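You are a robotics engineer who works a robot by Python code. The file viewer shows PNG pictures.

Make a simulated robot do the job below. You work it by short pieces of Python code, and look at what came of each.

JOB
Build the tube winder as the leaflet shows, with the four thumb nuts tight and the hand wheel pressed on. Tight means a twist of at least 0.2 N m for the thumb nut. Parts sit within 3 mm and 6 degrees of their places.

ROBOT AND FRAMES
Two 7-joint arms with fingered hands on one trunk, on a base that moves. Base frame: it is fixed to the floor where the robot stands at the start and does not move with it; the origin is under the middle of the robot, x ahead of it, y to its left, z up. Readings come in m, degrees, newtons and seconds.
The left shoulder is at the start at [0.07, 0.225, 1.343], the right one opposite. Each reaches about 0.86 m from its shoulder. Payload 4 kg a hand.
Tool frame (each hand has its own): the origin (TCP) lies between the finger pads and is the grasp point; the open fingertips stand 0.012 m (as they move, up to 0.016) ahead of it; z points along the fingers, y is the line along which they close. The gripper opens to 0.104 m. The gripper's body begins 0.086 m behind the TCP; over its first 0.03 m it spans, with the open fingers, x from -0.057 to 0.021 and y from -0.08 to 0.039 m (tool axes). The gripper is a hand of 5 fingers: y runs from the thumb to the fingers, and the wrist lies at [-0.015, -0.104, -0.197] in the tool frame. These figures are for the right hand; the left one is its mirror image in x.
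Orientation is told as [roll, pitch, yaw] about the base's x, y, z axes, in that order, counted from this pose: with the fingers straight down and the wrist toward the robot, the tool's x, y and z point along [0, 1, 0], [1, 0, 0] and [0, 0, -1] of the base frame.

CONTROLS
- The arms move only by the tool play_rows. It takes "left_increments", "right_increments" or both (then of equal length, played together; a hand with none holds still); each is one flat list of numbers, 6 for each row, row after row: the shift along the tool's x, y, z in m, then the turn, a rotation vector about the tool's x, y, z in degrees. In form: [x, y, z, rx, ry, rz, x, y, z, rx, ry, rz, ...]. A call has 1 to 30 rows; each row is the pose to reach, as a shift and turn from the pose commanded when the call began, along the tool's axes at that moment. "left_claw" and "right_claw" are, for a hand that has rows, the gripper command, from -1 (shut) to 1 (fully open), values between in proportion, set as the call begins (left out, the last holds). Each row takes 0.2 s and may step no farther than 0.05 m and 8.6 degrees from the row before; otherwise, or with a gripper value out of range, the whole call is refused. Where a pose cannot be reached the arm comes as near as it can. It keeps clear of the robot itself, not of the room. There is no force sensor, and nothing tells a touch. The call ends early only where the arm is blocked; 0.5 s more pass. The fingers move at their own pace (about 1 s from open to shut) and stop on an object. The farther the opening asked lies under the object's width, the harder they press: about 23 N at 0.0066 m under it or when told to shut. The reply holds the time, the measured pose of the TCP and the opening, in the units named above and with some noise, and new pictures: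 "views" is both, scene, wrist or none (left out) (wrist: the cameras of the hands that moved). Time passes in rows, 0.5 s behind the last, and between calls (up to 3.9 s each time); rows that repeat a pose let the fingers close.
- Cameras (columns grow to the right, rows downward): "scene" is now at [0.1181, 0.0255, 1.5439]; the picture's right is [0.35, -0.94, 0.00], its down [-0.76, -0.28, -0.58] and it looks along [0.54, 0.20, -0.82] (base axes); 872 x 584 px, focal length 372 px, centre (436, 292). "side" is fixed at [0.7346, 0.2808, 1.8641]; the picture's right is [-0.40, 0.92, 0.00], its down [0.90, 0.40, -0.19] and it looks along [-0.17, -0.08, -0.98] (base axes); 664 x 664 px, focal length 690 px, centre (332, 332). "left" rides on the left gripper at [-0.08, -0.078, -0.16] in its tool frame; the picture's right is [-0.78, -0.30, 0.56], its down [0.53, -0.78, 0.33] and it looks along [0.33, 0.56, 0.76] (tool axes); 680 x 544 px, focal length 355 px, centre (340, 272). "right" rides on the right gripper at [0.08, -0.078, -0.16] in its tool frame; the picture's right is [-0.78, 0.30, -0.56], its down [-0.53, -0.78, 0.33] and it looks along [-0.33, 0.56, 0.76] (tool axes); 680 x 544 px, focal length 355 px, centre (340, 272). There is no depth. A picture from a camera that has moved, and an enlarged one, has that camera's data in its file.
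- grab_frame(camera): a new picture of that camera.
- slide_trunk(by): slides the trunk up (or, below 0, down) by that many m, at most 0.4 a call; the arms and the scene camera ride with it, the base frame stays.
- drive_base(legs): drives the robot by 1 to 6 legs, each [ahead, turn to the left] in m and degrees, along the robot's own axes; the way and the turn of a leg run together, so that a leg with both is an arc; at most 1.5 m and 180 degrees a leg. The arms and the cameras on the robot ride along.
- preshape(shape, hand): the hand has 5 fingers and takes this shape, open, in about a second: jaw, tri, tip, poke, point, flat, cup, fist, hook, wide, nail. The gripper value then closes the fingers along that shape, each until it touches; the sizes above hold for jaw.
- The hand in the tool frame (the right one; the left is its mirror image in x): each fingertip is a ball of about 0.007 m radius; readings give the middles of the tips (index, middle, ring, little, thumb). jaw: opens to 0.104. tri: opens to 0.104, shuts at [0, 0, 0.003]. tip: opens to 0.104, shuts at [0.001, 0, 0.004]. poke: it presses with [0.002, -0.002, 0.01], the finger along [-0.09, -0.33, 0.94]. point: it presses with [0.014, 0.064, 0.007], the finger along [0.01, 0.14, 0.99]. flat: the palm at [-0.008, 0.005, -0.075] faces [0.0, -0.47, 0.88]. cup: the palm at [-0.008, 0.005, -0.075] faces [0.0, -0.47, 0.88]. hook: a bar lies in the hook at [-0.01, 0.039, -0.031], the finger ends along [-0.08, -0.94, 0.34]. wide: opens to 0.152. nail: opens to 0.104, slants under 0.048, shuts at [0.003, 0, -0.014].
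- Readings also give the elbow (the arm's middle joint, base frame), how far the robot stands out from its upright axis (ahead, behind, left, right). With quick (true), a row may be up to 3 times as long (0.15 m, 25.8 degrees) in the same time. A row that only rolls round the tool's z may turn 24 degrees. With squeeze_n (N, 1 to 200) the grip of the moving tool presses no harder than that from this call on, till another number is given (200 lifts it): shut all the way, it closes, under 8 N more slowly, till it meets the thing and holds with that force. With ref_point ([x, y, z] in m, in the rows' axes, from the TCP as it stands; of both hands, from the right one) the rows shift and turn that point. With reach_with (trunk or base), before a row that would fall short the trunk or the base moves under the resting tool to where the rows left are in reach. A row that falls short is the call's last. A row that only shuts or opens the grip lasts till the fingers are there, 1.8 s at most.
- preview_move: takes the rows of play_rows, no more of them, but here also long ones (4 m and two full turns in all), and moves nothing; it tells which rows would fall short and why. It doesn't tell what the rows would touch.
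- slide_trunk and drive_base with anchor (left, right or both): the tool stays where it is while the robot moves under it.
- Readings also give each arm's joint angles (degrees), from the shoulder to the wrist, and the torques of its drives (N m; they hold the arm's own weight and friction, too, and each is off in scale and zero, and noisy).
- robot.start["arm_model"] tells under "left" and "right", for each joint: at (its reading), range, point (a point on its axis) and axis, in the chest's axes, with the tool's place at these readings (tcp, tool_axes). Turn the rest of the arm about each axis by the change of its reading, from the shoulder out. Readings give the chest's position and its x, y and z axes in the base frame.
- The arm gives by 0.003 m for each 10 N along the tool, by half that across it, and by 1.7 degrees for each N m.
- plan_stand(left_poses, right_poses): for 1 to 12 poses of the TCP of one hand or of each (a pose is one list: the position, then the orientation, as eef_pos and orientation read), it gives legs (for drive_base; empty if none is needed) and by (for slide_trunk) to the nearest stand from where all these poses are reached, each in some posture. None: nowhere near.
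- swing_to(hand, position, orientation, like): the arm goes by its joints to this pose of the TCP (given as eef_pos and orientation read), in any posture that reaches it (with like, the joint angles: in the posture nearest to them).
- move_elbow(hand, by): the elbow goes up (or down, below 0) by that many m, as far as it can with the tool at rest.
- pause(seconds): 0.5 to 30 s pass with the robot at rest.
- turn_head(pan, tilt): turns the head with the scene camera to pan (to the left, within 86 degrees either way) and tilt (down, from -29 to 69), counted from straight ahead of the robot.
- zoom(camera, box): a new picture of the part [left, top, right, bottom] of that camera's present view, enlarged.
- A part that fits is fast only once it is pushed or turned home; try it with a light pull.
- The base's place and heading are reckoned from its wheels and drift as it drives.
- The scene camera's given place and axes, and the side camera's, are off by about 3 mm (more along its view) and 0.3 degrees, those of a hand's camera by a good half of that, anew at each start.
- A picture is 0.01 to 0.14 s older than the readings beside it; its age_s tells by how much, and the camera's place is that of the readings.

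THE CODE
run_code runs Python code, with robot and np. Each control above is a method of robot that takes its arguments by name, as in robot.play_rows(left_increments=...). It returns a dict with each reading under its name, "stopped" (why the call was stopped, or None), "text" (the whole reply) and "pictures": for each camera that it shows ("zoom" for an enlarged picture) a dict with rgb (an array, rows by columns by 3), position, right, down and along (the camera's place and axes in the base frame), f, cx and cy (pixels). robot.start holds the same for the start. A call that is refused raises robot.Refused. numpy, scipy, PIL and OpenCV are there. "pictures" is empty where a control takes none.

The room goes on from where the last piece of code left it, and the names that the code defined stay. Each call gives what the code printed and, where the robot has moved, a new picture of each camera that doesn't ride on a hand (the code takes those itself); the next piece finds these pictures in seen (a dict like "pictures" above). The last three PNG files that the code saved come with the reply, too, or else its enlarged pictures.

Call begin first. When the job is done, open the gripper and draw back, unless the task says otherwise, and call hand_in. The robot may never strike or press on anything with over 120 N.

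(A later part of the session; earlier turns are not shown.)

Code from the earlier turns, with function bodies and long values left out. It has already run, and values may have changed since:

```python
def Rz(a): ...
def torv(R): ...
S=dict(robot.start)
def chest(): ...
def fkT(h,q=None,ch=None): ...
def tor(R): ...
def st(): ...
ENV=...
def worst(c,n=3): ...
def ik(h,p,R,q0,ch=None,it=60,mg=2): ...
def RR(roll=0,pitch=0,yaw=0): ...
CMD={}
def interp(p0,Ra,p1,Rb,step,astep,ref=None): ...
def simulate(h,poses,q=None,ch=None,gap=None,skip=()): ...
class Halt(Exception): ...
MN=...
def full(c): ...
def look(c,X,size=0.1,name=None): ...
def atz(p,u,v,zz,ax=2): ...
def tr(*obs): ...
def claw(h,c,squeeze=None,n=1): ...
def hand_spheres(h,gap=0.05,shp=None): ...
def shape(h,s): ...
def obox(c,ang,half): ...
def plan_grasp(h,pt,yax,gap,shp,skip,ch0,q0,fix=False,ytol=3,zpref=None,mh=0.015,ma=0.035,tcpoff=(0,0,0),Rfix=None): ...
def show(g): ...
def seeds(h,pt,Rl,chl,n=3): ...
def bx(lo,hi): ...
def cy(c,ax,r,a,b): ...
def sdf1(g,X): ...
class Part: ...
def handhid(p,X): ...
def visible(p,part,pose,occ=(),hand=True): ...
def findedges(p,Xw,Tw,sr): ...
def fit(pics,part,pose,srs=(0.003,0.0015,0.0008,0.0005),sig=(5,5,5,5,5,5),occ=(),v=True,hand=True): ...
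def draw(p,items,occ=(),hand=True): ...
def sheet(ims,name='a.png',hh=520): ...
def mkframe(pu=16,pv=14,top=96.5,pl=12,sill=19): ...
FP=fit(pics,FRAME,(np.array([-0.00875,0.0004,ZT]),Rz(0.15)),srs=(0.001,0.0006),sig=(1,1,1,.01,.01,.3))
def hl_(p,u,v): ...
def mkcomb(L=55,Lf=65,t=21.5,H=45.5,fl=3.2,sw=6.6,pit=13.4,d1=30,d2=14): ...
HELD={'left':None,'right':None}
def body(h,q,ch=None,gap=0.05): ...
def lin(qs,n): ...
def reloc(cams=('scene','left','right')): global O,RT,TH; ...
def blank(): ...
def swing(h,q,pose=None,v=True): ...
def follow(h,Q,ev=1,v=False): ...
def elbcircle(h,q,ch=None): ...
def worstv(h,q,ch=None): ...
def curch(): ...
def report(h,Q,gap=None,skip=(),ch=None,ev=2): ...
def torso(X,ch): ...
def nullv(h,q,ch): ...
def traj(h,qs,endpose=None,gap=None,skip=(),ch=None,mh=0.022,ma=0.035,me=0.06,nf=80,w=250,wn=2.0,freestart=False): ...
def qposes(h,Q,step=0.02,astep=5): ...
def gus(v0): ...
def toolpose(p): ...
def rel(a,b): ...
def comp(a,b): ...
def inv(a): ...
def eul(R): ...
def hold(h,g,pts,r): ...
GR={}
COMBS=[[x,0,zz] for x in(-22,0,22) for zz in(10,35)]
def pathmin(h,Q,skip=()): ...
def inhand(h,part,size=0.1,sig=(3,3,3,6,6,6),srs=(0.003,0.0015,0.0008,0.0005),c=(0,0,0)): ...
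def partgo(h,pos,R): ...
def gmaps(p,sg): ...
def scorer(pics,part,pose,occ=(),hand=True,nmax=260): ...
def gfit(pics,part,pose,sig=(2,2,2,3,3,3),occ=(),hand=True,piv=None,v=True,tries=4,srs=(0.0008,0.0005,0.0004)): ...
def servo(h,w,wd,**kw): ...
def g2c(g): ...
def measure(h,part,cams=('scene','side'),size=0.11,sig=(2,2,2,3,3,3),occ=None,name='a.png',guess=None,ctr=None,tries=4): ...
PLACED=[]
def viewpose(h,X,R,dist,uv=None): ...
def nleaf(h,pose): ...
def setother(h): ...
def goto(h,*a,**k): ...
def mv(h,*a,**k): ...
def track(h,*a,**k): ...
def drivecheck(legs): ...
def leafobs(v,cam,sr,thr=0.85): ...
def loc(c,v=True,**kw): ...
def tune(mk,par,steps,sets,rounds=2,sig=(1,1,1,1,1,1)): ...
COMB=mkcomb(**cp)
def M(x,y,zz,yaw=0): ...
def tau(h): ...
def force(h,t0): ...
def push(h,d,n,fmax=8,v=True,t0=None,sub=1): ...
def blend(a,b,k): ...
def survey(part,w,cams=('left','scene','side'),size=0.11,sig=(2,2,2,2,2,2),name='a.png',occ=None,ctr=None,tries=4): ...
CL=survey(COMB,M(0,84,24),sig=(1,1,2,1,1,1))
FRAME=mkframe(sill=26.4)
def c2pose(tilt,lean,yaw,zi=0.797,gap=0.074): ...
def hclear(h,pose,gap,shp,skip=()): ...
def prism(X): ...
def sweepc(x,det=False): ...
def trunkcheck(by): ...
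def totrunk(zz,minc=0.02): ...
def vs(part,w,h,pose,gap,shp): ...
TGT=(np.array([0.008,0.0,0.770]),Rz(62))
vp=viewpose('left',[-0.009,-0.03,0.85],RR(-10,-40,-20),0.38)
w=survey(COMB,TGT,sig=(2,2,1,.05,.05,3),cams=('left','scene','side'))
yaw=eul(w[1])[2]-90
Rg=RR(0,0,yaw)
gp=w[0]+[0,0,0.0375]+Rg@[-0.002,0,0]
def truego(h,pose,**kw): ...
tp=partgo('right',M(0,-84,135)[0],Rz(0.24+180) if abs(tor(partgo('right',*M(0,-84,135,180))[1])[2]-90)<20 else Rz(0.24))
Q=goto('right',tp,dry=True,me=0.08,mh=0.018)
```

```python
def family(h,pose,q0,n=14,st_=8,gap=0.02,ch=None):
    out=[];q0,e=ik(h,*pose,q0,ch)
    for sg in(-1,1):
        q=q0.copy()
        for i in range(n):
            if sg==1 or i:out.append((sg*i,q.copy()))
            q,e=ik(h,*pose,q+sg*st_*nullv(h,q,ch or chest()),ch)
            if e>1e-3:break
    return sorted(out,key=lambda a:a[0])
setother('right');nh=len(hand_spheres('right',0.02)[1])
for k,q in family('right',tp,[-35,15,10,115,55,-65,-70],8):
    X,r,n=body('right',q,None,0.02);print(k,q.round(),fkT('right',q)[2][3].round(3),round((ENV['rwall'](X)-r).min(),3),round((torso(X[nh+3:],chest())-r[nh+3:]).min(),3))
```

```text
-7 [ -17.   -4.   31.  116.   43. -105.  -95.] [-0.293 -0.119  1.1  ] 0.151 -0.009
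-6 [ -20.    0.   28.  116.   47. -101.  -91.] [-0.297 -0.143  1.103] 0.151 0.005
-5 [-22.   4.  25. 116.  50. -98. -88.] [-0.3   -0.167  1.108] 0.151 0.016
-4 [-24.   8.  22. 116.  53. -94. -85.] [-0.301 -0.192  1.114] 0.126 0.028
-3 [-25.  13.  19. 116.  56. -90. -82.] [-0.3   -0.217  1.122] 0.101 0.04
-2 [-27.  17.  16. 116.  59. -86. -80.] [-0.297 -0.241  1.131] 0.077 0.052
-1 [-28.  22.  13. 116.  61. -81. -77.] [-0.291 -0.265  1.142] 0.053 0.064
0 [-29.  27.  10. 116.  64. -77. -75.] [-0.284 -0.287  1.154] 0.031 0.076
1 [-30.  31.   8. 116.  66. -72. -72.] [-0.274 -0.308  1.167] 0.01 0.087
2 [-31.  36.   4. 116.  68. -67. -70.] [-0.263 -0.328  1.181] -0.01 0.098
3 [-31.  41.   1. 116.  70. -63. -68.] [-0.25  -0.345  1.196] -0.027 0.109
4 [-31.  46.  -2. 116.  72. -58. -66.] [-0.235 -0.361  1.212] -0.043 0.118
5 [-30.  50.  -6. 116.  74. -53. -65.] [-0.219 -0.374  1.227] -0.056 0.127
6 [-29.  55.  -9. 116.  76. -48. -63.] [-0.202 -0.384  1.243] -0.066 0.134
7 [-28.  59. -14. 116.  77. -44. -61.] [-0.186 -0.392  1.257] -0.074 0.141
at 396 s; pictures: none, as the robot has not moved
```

```python
lib22=r'''
def gotoq(h,pose,qseed,n=None,mh=0.02,ma=0.04,me=0.07,soft=8,wn=3,skip=(),minc=0.008,dry=False,via=(),step=0.025,chunk=5,mine=0.035):
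    setother(h);qn=np.array(S[h+'_joint angles'],float);qe,e=ik(h,*pose,qseed)
    if e>1e-3:raise Halt('ik')
    qs=[qn]+[np.array(v,float) for v in via]+[qe];n=n or int(np.clip(np.linalg.norm(np.diff(qs,axis=0),axis=1).sum()/7,8,44))
    Q=traj(h,lin(qs,n),mh=mh,ma=ma,me=me,soft=soft,wn=wn,skip=skip);e,w,q=pathmin(h,Q,skip);gotoq.Q=Q
    print('planq',h,'n',n,'cost',round(traj.c),'ik',round(e,4),w[:2],'qend',q.astype(int),'want',qe.round().astype(int))
    if dry:return Q
    if e>0.002 or w[0][0]<minc:raise Halt('plan not clear')
    track(h,Q,step=step,astep=6,chunk=chunk,minc=minc*0.7,skip=skip,endpose=pose,v=False,mine=mine);return Q
'''
exec(lib22)
tp=(tp[0]+[0,0,0.005],tp[1]);Q=gotoq('right',tp,[-26,15,17,116,57,-88,-81],minc=0.012);st()
w=measure('right',COMB,cams=('left','scene'),sig=(2,2,2,3,3,3));print('rel',rel(M(0,-84,0),w)[0]*1000)
```

```text
planq right n 27 cost 217 ik 0.0 [(0.023, 'postR', 'held'), (0.051, 'postL', 'held')] qend [-26  16  18 117  58 -88 -80] want [-26  15  18 117  58 -88 -80]
t 413.3 chest [-0.3451  0.0885  1.4204] head 17.69 stopped None
left [-0.1178  0.1226  0.9613] [-10.  -40.  -19.8] gap 0.0379 tri q [-35.5, 22.2, -40.3, 111.7, 5.4, 6.2, -5.7] elb [-0.543  0.381  1.157]
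right [-0.0057 -0.0831  0.9362] [ 0.  -0.2 90.3] gap 0.0176 jaw q [-26.5, 16.5, 17.2, 116.5, 58.7, -87.1, -79.6] elb [-0.297 -0.238  1.131]
gfit [ -6.  -84.8 896.3] [  0.19   3.78 176.89] scores [0.73, 0.73, 0.73, 0.73] final 0.72
rel [  2.239   -1.3303 138.2351]
at 413 s; pictures: scene, side, a.png
```

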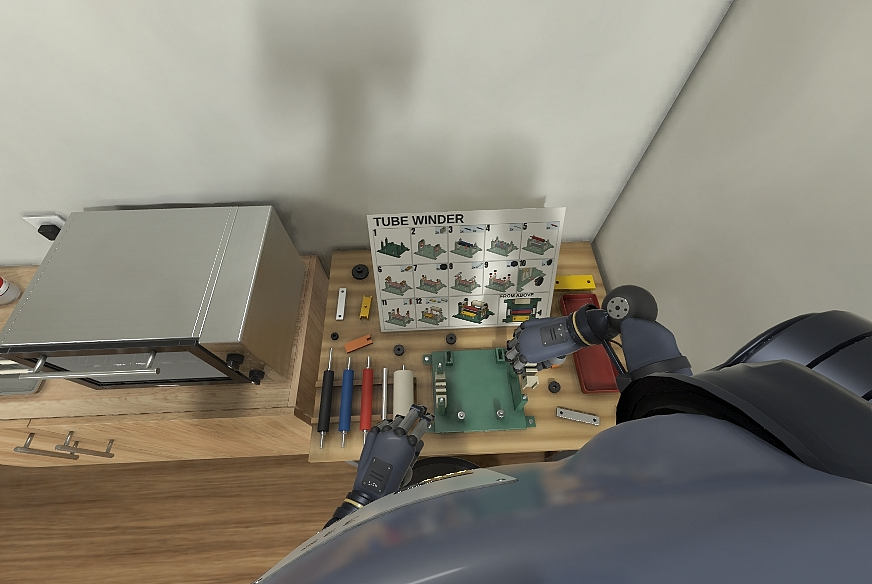

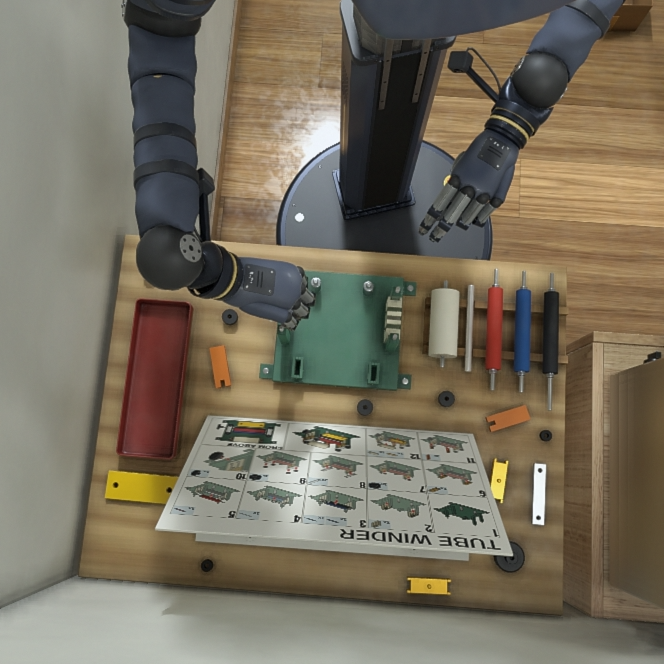

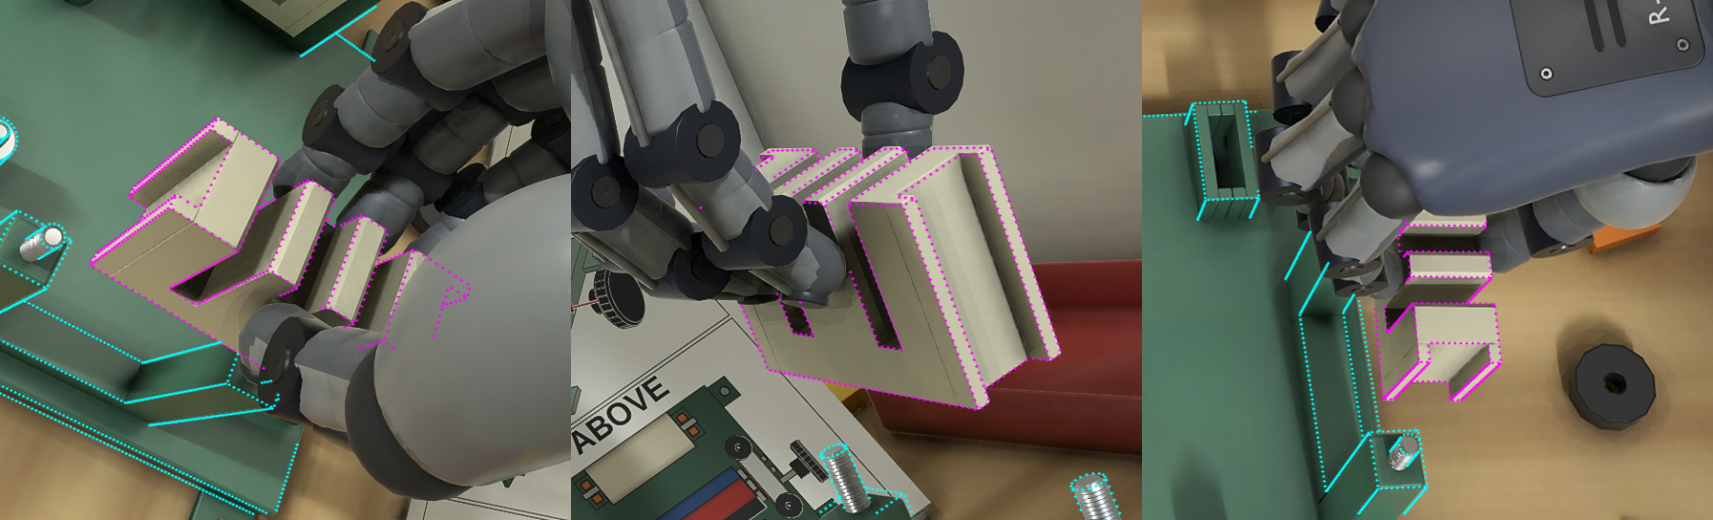

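```python
FPICS=[look(c,[-0.009,-0.084,0.82],0.13) for c in('left','scene','side')]
FR_=fit(FPICS,FRAME,FP,srs=(0.001,0.0006),sig=(1,1,.3,.01,.01,.05),occ=[(COMB,w)]);print(M(0,-84,0)[0],comp(FR_,(np.array([0,-.084,0]),np.eye(3)))[0])
def align(h,part,w,tgt,cams=('left','scene'),tol=(0.3,0.6),n=4,k=0.85,sig=(1,1,1,1.5,1.5,1.5),ax=None,**kw):
    for i in range(n):
        big=np.linalg.norm(tgt[0]-w[0])>0.003;g=blend(w,tgt,1 if big else k);servo(h,w,g,step=0.005,v=False)
        w=measure(h,part,cams=cams,guess=g,sig=sig,**kw);d=(w[0]-tgt[0])*1000;r=torv(w[1]@tgt[1].T);print('  off',d.round(2),r.round(2))
        if np.abs(d[:2]).max()<tol[0] and abs(d[2])<1 and np.abs(r if ax is None else r[ax]).max()<tol[1]:break
    return w
w=align('right',COMB,w,M(0,-84,117,180),n=1)
w=align('right',COMB,w,M(0,-84,99.5,180))
```

```text
fit [ -8.8   0.8 757.7] rot [ 0.01 -0.01  0.22] | n,inl [(464, 0.48), (493, 0.37), (135, 0.33)]
[-0.0082 -0.0834  0.758 ] [-0.0084 -0.0832  0.7577]
gfit [ -7.6 -83.3 874.2] [  0.32   0.12 179.64] scores [0.74, 0.74, 0.74, 0.74] final 0.74
  off [ 0.61  0.14 -0.89] [-0.33 -0.11 -0.6 ]
gfit [ -8.4 -83.2 857.9] [  -0.97   -0.25 -179.19] scores [0.76, 0.76, 0.75, 0.75] final 0.75
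  off [-0.13  0.26  0.34] [0.96 0.26 0.57]
gfit [ -7.9 -84.1 857.7] [  1.02   0.55 179.71] scores [0.76, 0.76, 0.76, 0.76] final 0.75
  off [ 0.31 -0.67  0.13] [-1.03 -0.55 -0.53]
gfit [ -8.3 -83.4 857.1] [  -0.67   -0.28 -179.52] scores [0.76, 0.76, 0.75, 0.75] final 0.75
  off [-0.03  0.04 -0.43] [0.66 0.29 0.24]
gfit [ -8.4 -82.9 857.7] [   0.52    0.77 -179.73] scores [0.76, 0.76, 0.76, 0.76] final 0.76
  off [-0.19  0.56  0.2 ] [-0.52 -0.77  0.03]
at 419 s; pictures: scene, side, a.png
```

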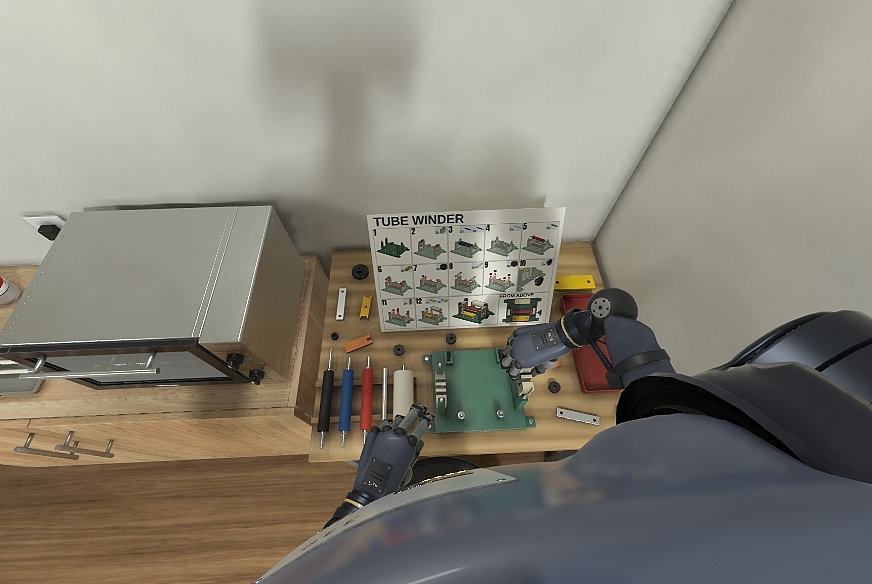

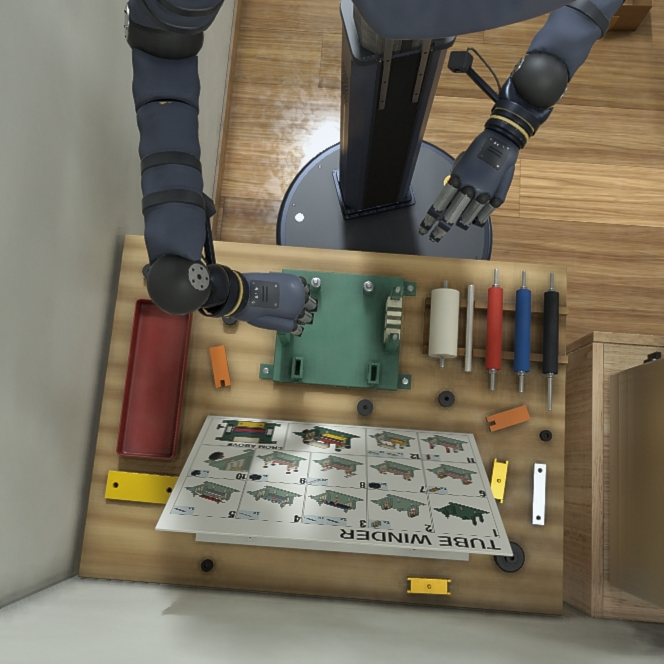

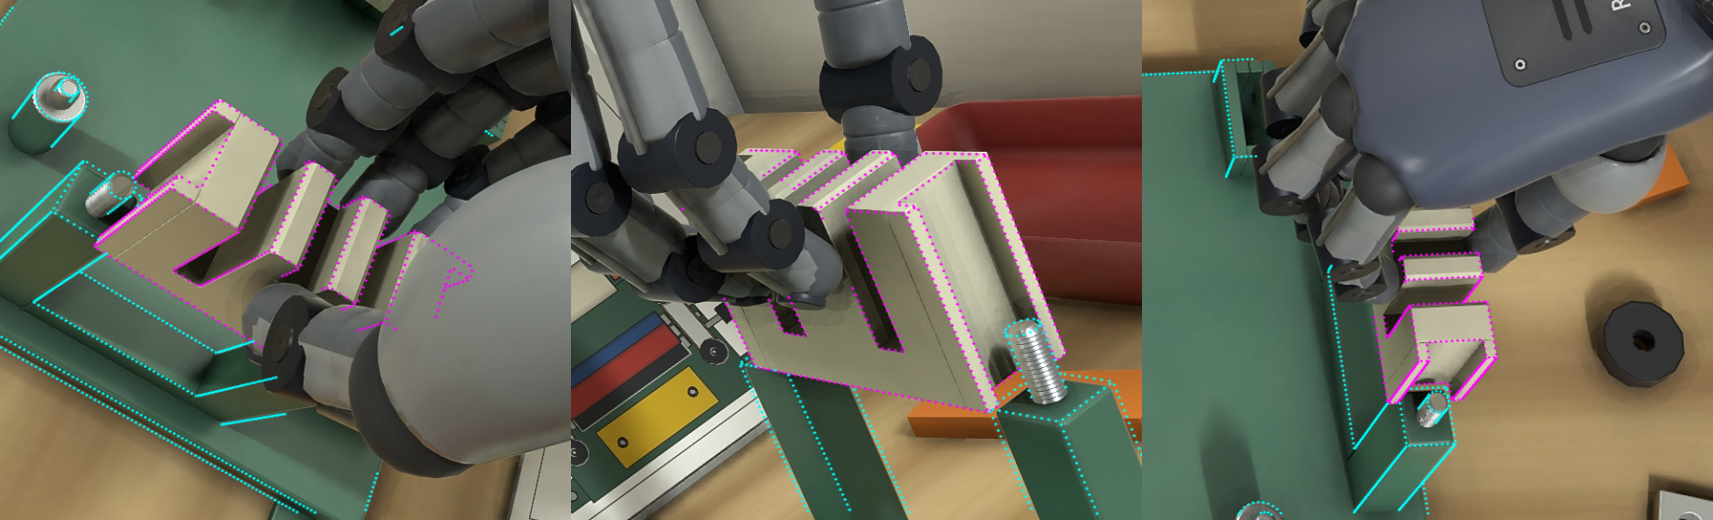

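```python
servo('right',w,blend(w,M(0,-84,99.5,180),0.55))
ok=push('right',[0,0,-0.0105],7,fmax=7)
w=measure('right',COMB,cams=('left','scene'),guess=M(0,-84,89,180),sig=(1,1,3,1.5,1.5,1.5));d=rel(M(0,-84,0),w)[0]*1000;print('rel',d)
if ok and d[2]<91:
    servo('right',w,blend(w,M(0,-84,d[2],180),0.6))
    ok=push('right',[0,0,-0.030],10,fmax=8,v=False) and push('right',[0,0,-0.028],10,fmax=8,v=False) and push('right',[0,0,-0.007],7,fmax=4)
    w=measure('right',COMB,cams=('left','scene'),guess=M(0,-84,27,180),sig=(1,1,3,1,1,1));print('rel',rel(M(0,-84,0),w)[0]*1000)
```

```text
right [-0.0062 -0.0824  0.8976] [ 4.3 -0.6 93.9] err [ 0.5 -1.2  0. ] [-0.29 -0.1   0.2 ] gap 0.0172 q [-22  18  14 107  59 -88 -84] [(-0.016, 'postR', 'held'), (0.06, 'pins', 'held')]
1.5 [-0.0, 0.0, 0.0] [0.3, -0.9, 0.1]
3.0 [1.0, 1.6, -1.0] [1.2, 0.8, -1.9]
4.5 [-0.7, -0.6, -0.5] [0.6, 1.0, -0.9]
6.0 [0.7, -0.1, 0.1] [-0.2, -0.3, 0.6]
7.5 [1.2, -0.2, -0.1] [0.2, 0.2, 0.0]
9.0 [-1.1, -0.9, 0.3] [0.8, 0.1, 0.3]
10.5 [-0.1, -0.3, -0.7] [0.1, 0.6, -0.3]
gfit [ -7.8 -83.5 847.1] [  -0.72    1.27 -179.83] scores [0.76, 0.76, 0.76, 0.76] final 0.75
rel [ 0.454  -0.0395 89.0433]
right [-0.0059 -0.0821  0.887 ] [ 5.1 -0.2 94. ] err [ 0.3  0.6 -0.1] [-0.31 -0.09 -0.03] gap 0.0152 q [-21  18  13 104  58 -87 -84] [(-0.022, 'postR', 'held'), (0.051, 'pins', 'held')]
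1.0 [-0.0, 0.0, 0.0] [-0.9, -0.9, -0.3]
2.0 [1.0, 0.9, -0.1] [-0.2, 0.1, -1.0]
3.0 [0.1, 0.1, 0.0] [0.3, 0.3, -0.9]
4.0 [0.7, 0.1, -0.5] [0.4, -0.8, 0.1]
5.0 [0.4, 0.1, 1.5] [-0.8, 0.6, -0.8]
6.0 [0.2, -0.3, 2.1] [-0.9, 0.6, -0.2]
7.0 [0.2, -0.2, 2.2] [-1.0, 1.0, -1.1]
gfit [ -8.8 -82.7 784.1] [  -0.19   -0.1  -179.7 ] scores [0.73, 0.73, 0.73, 0.73] final 0.72
rel [-0.6033  0.7093 26.0463]
at 440 s; pictures: scene, side, a.png
```

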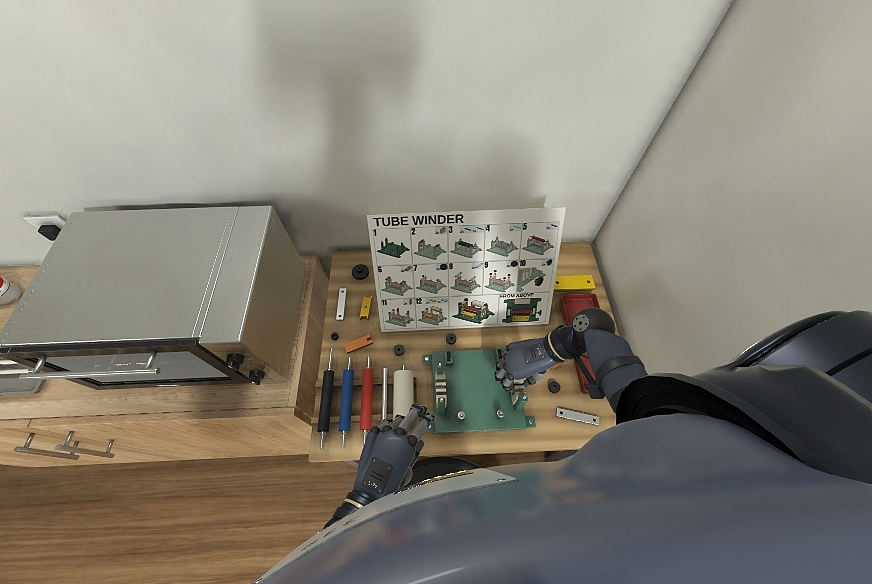

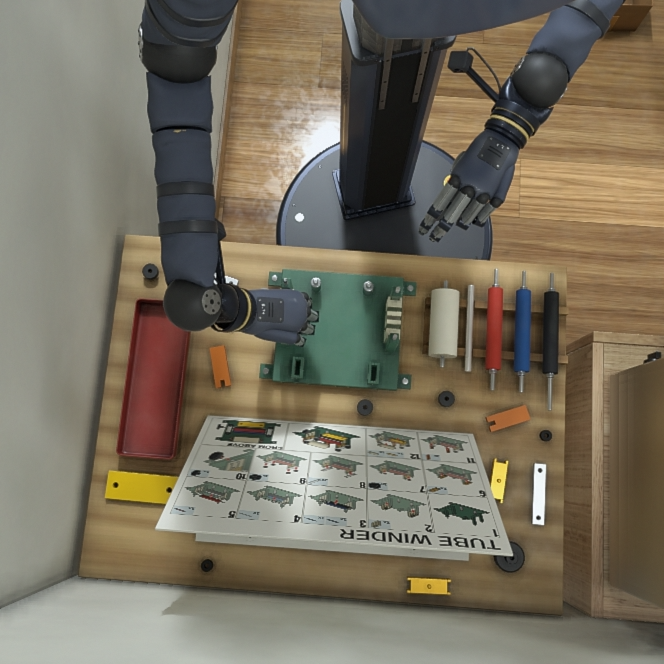

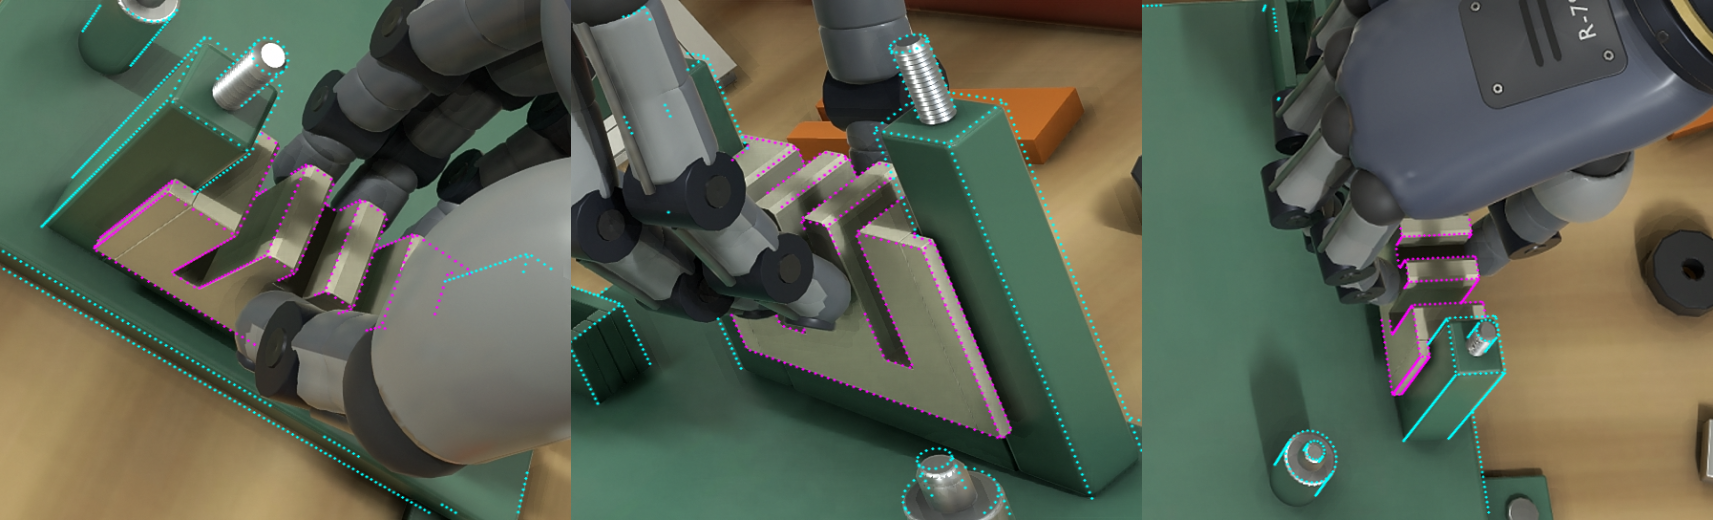

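```python
claw('right',g2c(0.034),n=2);HELD['right']=None
mv('right',d=[0,0,0.10],step=0.012,check=False,free=False,chunk=4)
CR=survey(COMB,M(0,-84,26.5,180),sig=(1,1,1,1,1,1),cams=('left','scene'),name=None);print(rel(M(0,-84,0),CR)[0]*1000);PLACED.append((COMB,CR))
ra=look('side',[0.01,0.26,0.78],0.24,'a.png');rb=look('scene',[0.0,0.26,0.78],0.22,'b.png')
```

```text
right [-0.0059 -0.0821  0.922 ] [ 5.1 -0.2 94. ] err [-0.   0.6 -0.3] [-0.31 -0.09 -0.03] gap 0.0343 q [-22  18  14 111  59 -91 -80] [(0.041, 'postR', 'hand33'), (0.078, 'rwall', 'up6')]
gfit [ -8.8 -82.7 784.1] [  -0.26    0.16 -179.76] scores [0.79, 0.79, 0.79, 0.79] final 0.78
[-0.5483  0.7609 26.0161]
at 445 s; pictures: scene, side, a.png, b.png
```

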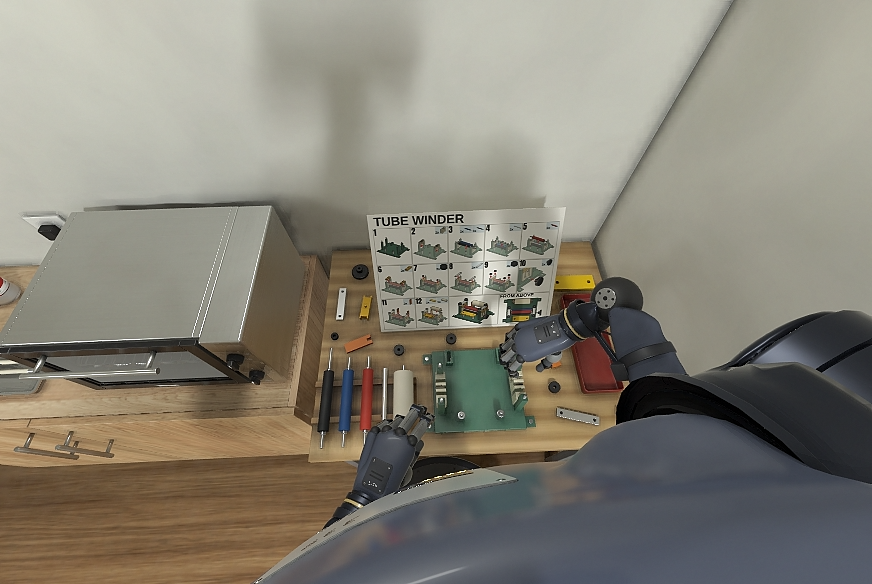

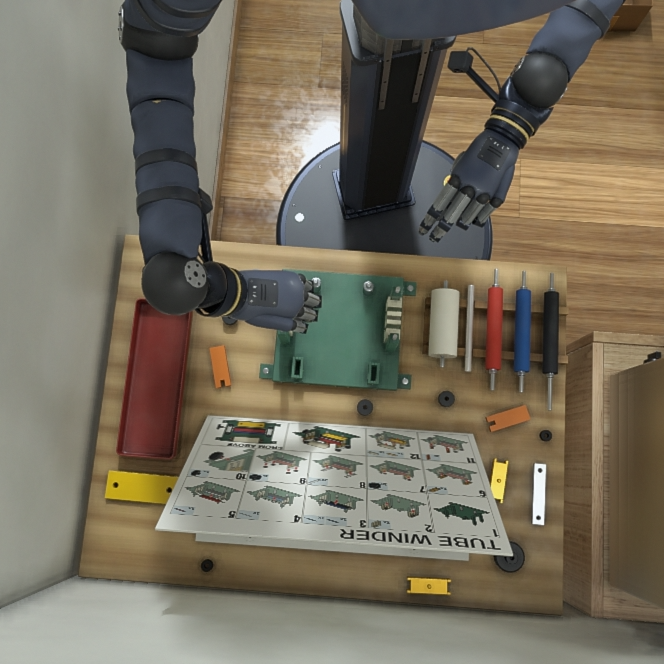

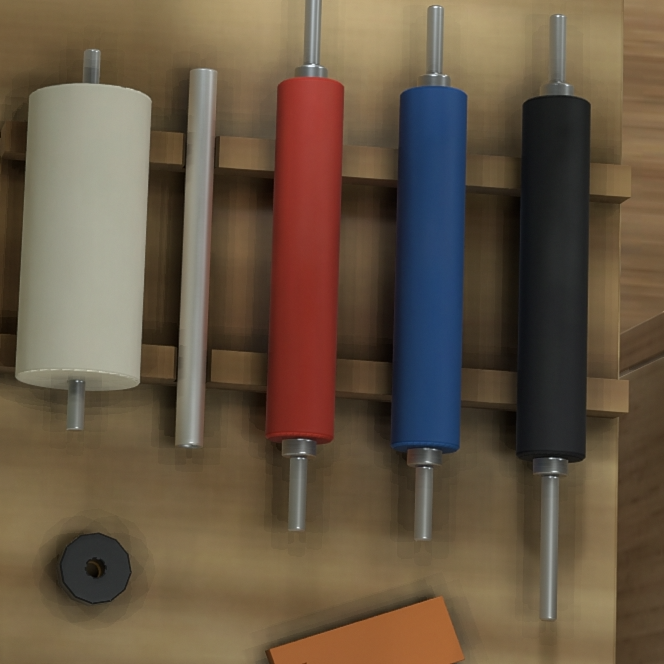

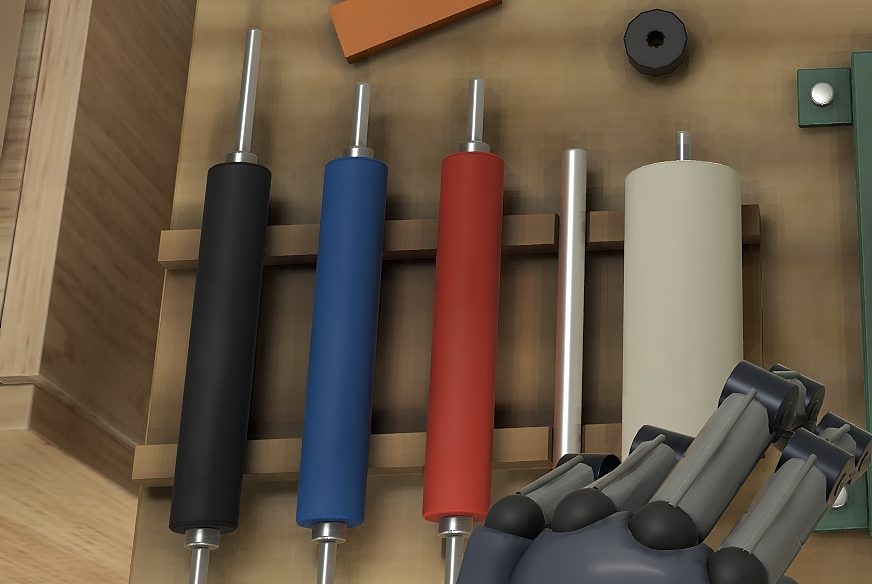

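```python
for k,a,b in[('black',(549,619),(255,31)),('blue',(423,540),(364,85)),('red',(296,529),(478,81)),('tube',(189,445),(574,151)),('paper',(75,429),(684,133))]:
    X,e=tr((ra,*a),(rb,*b));print(k,(X*1000).round(1),e)
zz=0.784
for k,uvs in dict(black=[(558,16),(557,84),(556,100),(551,459),(550,475),(549,619),(521,280),(588,280)],blue=[(436,7),(423,540),(396,270),(464,270)],red=[(311,66),(310,81),(299,440),(296,529),(272,260),(339,260)],tube=[(204,69),(189,445),(184,260),(210,260)],paper=[(92,50),(90,90),(77,380),(75,429),(22,240),(145,240)]).items():
    print(k,[(atz(ra,*uv,zz)[:2]*1000).round(1).tolist() for uv in uvs])
vp=viewpose('left',[-0.01,0.25,0.79],RR(-15,-40,20),0.42);print(vp[0]);goto('left',vp)
loc('left');rc=look('left',[-0.01,0.26,0.785],0.22,'a.png')
```

```text
black [107.9 338.8 782.6] [0.3, 0.3]
blue [ 83.4 293.5 782.6] [0.3, 0.3]
red [ 83.1 248.4 782.7] [0.1, 0.1]
tube [ 55.  210.4 776.4] [0.1, 0.1]
paper [ 55.  166.4 792.7] [0.2, 0.2]
black [[-113.7, 337.4], [-87.9, 337.6], [-81.8, 337.3], [50.8, 338.2], [56.6, 338.0], [108.0, 338.7], [-13.6, 326.1], [-15.5, 350.2]]
blue [[-113.6, 292.6], [83.6, 293.4], [-13.7, 280.8], [-15.6, 305.4]]
red [[-87.5, 247.5], [-81.8, 247.3], [51.2, 248.1], [83.3, 248.2], [-13.8, 235.9], [-15.7, 260.1]]
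tube [[-83.2, 208.4], [56.2, 208.9], [-11.2, 204.2], [-12.0, 213.5]]
paper [[-87.1, 167.1], [-71.9, 167.1], [35.8, 167.7], [53.7, 167.9], [-13.9, 145.2], [-17.5, 189.7]]
[-0.2243  0.3094  0.9127]
plan left n 8 cost 102 ik 0.0 [(0.099, 'rack', 'hand19'), (0.101, 'postL', 'hand26')] qend [-58  16 -14 100  19  39  -4]
loc left n 59 edges 0 d [-0.81  0.16 -1.44  0.07  0.01  0.02]
at 448 s; pictures: scene, side, a.png
```

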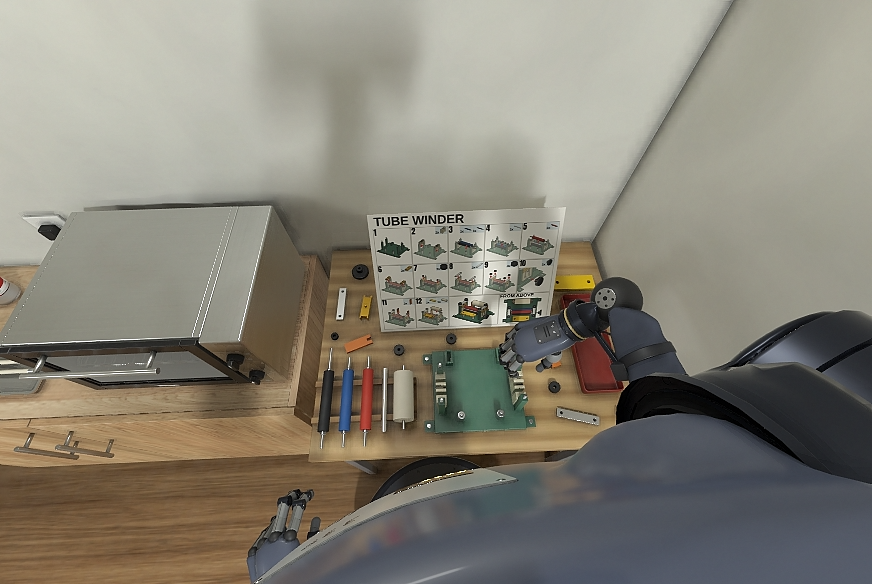

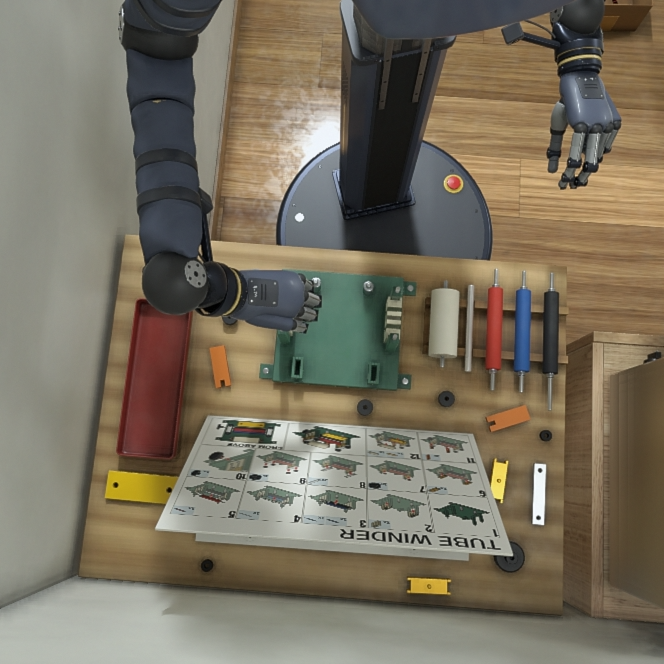

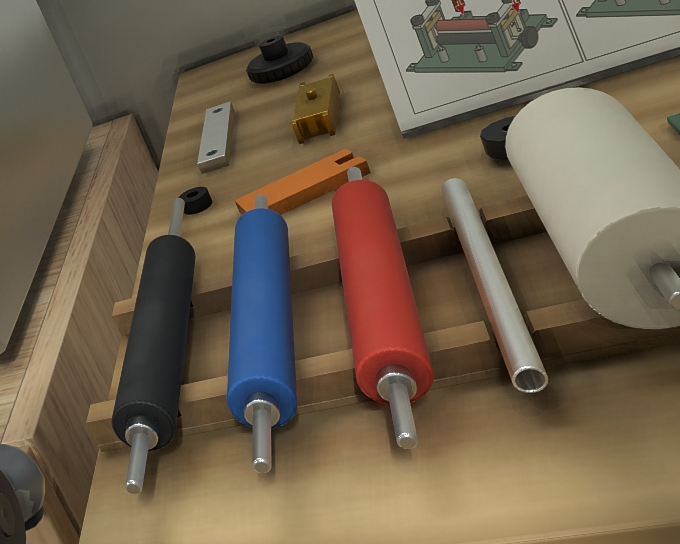

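```python
def mkroll(r=12.3,hb=66.5,hc=72.3,rc_=6,rs=3,a=98.5,b=98.5):return Part([cy([0,0,0],0,r,-hb,hb),cy([0,0,0],0,rc_,-hc,hc),cy([0,0,0],0,rs,-a,b)])
rb=look('scene',[-0.01,0.26,0.78],0.24);loc('scene',v=False);rb=look('scene',[-0.01,0.26,0.78],0.24)
rp=dict(r=12.3,hb=66.5,hc=72.3,rc_=6,rs=3,a=98.5,b=98.5);RS=(1,1,1,.01,1,1)
ends=[look(c,[u_,0.29,0.783],0.11) for c in('side','scene','left') for u_ in(-0.08,0.06)]
Wb=gfit(ends,mkroll(),(np.array([-0.015,0.293,0.7826]),Rz(0.3)),sig=RS,occ=[]);Wr=gfit(ends,mkroll(),(np.array([-0.015,0.2478,0.7826]),Rz(0.3)),sig=RS,occ=[])
rp,(Wb,Wr)=tune(mkroll,rp,dict(r=.2,hb=.4,hc=.4,rc_=.2,rs=.12,a=.5,b=.5),[(ends,Wb,[]),(ends,Wr,[])],sig=RS)
ROLL=mkroll(**rp);BLACK=mkroll(**{**rp,'b':123.2});Wk=gfit(ends,BLACK,(np.array([-0.015,0.338,0.7826]),Rz(0.3)),sig=RS,occ=[])
TUBE=Part([cy([0,0,0],0,5,-70,70)]);Wt=gfit([ra,rb,rc],TUBE,(np.array([-0.014,0.2095,0.7762]),Rz(0.3)),sig=RS,occ=[])
PAPER=Part([cy([0,0,0],0,22,-52,52),cy([0,0,0],0,3,-69,69)]);Wp=gfit([ra,rb,rc],PAPER,(np.array([-0.014,0.1665,0.7927]),Rz(0.3)),sig=RS,occ=[])
it=[(BLACK,Wk),(ROLL,Wb),(ROLL,Wr),(TUBE,Wt),(PAPER,Wp)];sheet([draw(p,it) for p in(ra,rc,ends[1])],hh=600)
```

```text
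gfit [-14.7 293.8 780.4] [0.   0.67 0.41] scores [0.63, 0.63, 0.63, 0.63] final 0.6
gfit [-14.5 248.6 780.8] [0.   0.39 0.33] scores [0.58, 0.57, 0.57, 0.57] final 0.58
{'r': 11.9, 'hb': 66.1, 'hc': 72.3, 'rc_': 6.0, 'rs': 3.0, 'a': 99.5, 'b': 98.5} 0.697
{'r': 11.8, 'hb': 65.7, 'hc': 71.9, 'rc_': 5.9, 'rs': 2.94, 'a': 99.25, 'b': 98.0} 0.727
gfit [-15.4 338.3 782.4] [0.   0.28 0.33] scores [0.72, 0.72, 0.72, 0.72] final 0.71
gfit [-14.8 210.4 774.1] [0.   0.18 0.25] scores [0.84, 0.84, 0.84, 0.84] final 0.83
gfit [-14.6 166.4 791.3] [0.   0.17 0.28] scores [0.8, 0.8, 0.79, 0.79] final 0.79
at 448 s; pictures: a.png
```

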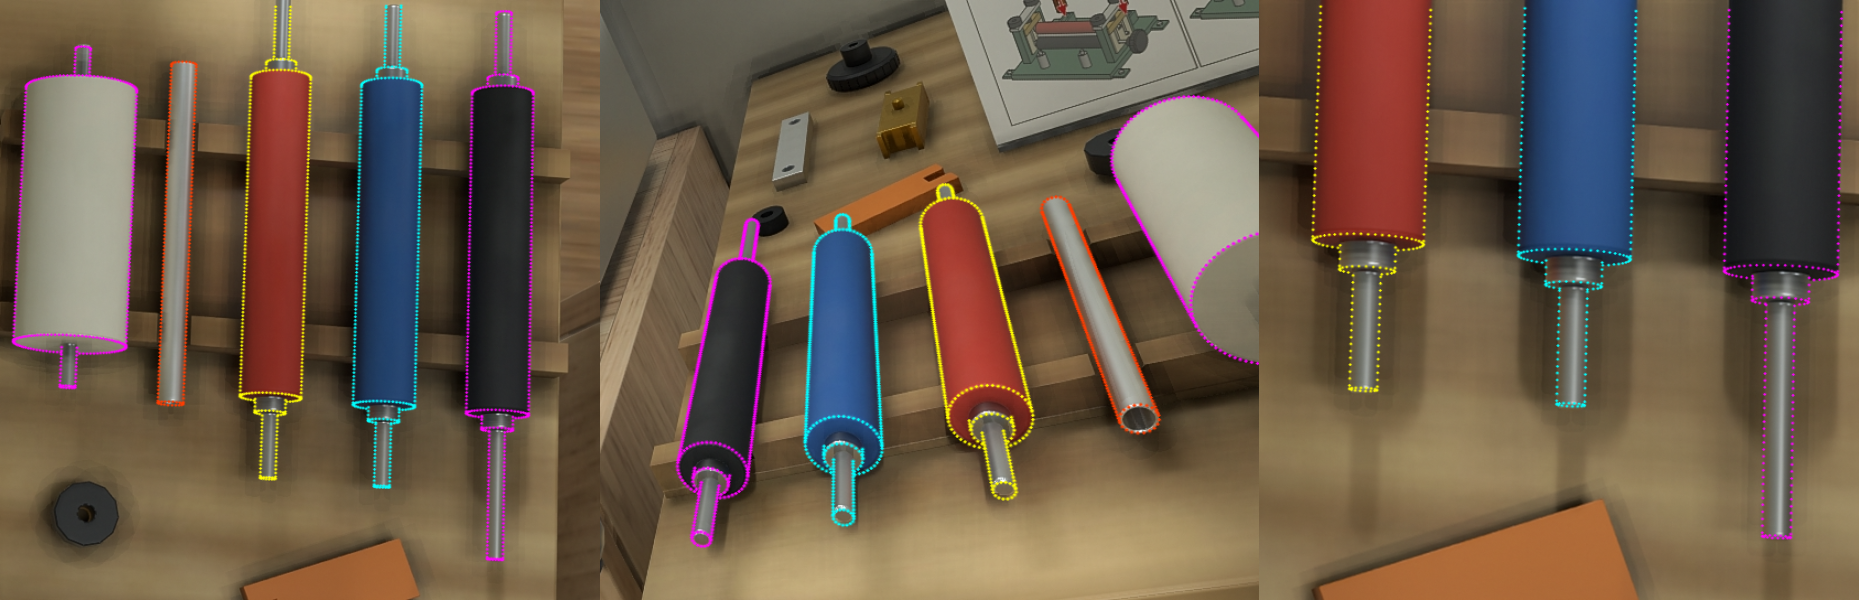

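```python
rp=dict(r=12,hb=66,hc=72,rc_=6,rs=3,a=98.7,b=98.7);ROLL=mkroll(**rp);BLACK=mkroll(**{**rp,'b':123.3})
Wb=gfit(ends,ROLL,(np.array([-0.015,0.293,0.7822]),Rz(0.3)),sig=RS,occ=[]);Wr=gfit(ends,ROLL,(np.array([-0.015,0.2478,0.7822]),Rz(0.3)),sig=RS,occ=[])
Rg=RR(0,0,90.2)
mv('right',[-0.007,-0.083,0.90],Rg,chunk=4,check=False);truego('right',(np.array([-0.007,-0.083,0.817]),Rg),step=0.01,check=False,chunk=4)
mv('right',d=[0,-0.004,0],check=False,free=False);push('right',[0,-0.006,0],6,fmax=3)
mv('right',[*CMD['right'][0][:1],-0.083,0.817],check=False,free=False);mv('right',d=[0,0,0.09],check=False,step=0.015,chunk=4)
mv('right',[-0.007,0.085,0.907],chunk=4);truego('right',(np.array([-0.007,0.085,0.817]),Rg),step=0.01,check=False,chunk=4)
mv('right',d=[0,0.004,0],check=False,free=False);push('right',[0,0.006,0],6,fmax=3)
mv('right',[*CMD['right'][0][:1],0.085,0.817],check=False,free=False);mv('right',d=[0,0,0.09],check=False,step=0.015,chunk=4)
totrunk(1.36) if False else None
mv('right',[-0.012,0.22,0.93],chunk=4)
PLACED.clear();CL=survey(COMB,CL,sig=(1,1,.5,1,1,1),name=None);CR=survey(COMB,CR,sig=(1,1,.5,1,1,1));print(rel(FP,CL)[0]*1000,rel(FP,CR)[0]*1000);PLACED+=[(COMB,CL),(COMB,CR)]
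```

```text
gfit [-15.3 293.3 782.1] [0.   0.49 0.37] scores [0.74, 0.74, 0.74, 0.74] final 0.74
gfit [-15.1 248.4 781.9] [0.   0.49 0.32] scores [0.73, 0.73, 0.73, 0.73] final 0.73
right [-0.0071 -0.083   0.8998] [ 0.  -0.  90.2] err [-0.6  0.2 -2.4] [0.1  0.3  0.23] gap 0.0343 q [-26  16  15 110  57 -83 -84] [(0.021, 'postR', 'hand33'), (0.086, 'pins', 'hand26')]
true-cmd [-1.   0.7 -1.3] [0.4  0.12 0.24]
right [-0.006  -0.0836  0.8183] [ 0.  -0.  90.2] err [ 0.3  0.8 -0.2] [0.1  0.3  0.33] gap 0.0343 q [-22  14  12  93  56 -74 -95] [(0.005, 'postR', 'hand47'), (0.034, 'socks', 'hand47')]
right [-0.006  -0.0876  0.8183] [ 0.  -0.  90.2] err [ 0.8  0.7 -1. ] [0.09 0.27 0.3 ] gap 0.0343 q [-22  14  12  93  57 -74 -95] [(0.002, 'postR', 'hand47'), (0.035, 'socks', 'hand47')]
1.0 [-0.0, 0.0, 0.0] [-0.5, 1.0, -0.1]
2.0 [-0.0, 0.1, -0.1] [-0.1, 0.6, -1.1]
3.0 [-0.0, 0.2, -0.2] [-0.1, -0.3, -0.3]
4.0 [0.4, 0.7, -1.6] [1.5, 0.7, -0.0]
5.0 [0.3, 1.2, -1.1] [1.4, 1.2, -0.1]
6.0 [-0.7, 2.8, -1.4] [1.1, 1.0, 0.7]
right [-0.006 -0.083  0.817] [ 0.  -0.  90.2] err [1.4 1.3 0.1] [0.09 0.27 0.2 ] gap 0.0351 q [-22  14  12  93  56 -74 -95] [(0.006, 'postR', 'hand47'), (0.033, 'socks', 'hand47')]
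right [-0.0061 -0.083   0.907 ] [ 0.1 -0.  90.3] err [-0.6  0.2  0. ] [0.09 0.27 0.2 ] gap 0.0356 q [-26  15  16 111  57 -84 -84] [(0.028, 'postR', 'hand33'), (0.089, 'rwall', 'up6')]
right [-0.0069  0.085   0.9069] [ 0.1 -0.  90.3] err [ 1.5 -0.4 -0.6] [-0.02  0.24  0.28] gap 0.0356 q [-15  12 -12 111  40 -74 -60] [(0.028, 'postL', 'hand19'), (0.087, 'rack', 'hand33')]
true-cmd [ 0.8  2.1 -0.2] [0.19 0.12 0.05]
right [-0.0077  0.0829  0.8172] [ 0.  -0.  90.2] err [ 0.9  0.4 -0.1] [-0.    0.1  -0.07] gap 0.0356 q [-13  13 -16  93  44 -59 -69] [(0.004, 'postL', 'hand47'), (0.019, 'rack', 'hand31')]
right [-0.0077  0.0869  0.8172] [ 0.  -0.  90.2] err [ 0.3 -0.7 -0.4] [ 0.   -0.01 -0.06] gap 0.0356 q [-13  13 -16  93  44 -59 -69] [(0.007, 'postL', 'hand19'), (0.015, 'rack', 'hand31')]
1.0 [-0.0, 0.0, 0.0] [0.6, -0.4, -1.0]
2.0 [0.1, 0.0, -0.1] [0.9, -0.6, -1.4]
3.0 [0.7, 0.3, -1.3] [1.1, 0.4, -0.2]
4.0 [-0.1, -0.3, 0.2] [1.6, 0.3, 0.8]
5.0 [-0.3, -0.4, 0.2] [1.6, -0.5, -0.9]
6.0 [0.5, 0.4, -0.7] [1.0, 1.1, 0.0]
right [-0.0077  0.085   0.817 ] [ 0.  -0.  90.2] err [ 0.3  0.6 -0.4] [ 0.1  -0.01 -0.06] gap 0.0351 q [-13  13 -16  93  44 -59 -69] [(0.005, 'postL', 'hand47'), (0.017, 'rack', 'hand31')]
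right [-0.0077  0.0849  0.9069] [ 0.  -0.  90.2] err [ 0.1 -1.4 -1.4] [ 0.   -0.01 -0.06] gap 0.0353 q [-14  16 -16 112  42 -71 -57] [(0.027, 'postL', 'hand26'), (0.088, 'rack', 'hand26')]
right [-0.0119  0.22    0.9301] [ 0.  -0.  90.2] err [ 0.7 -0.5  0.7] [ 0.   -0.01 -0.06] gap 0.0353 q [  3  12 -39 104  31 -68 -34] [(0.104, 'rack', 'hand26'), (0.109, 'postL', 'hand20')]
gfit [ -9.   85.3 784.5] [ 0.1  -0.3   0.25] scores [0.79, 0.79, 0.79, 0.79] final 0.78
gfit [ -8.9 -83.8 784. ] [  -0.27   -0.   -179.73] scores [0.76, 0.76, 0.75, 0.75] final 0.75
[-0.0697 84.765  26.486 ] [ -0.6566 -84.3541  25.9802]
at 473 s; pictures: scene, side, a.png
```

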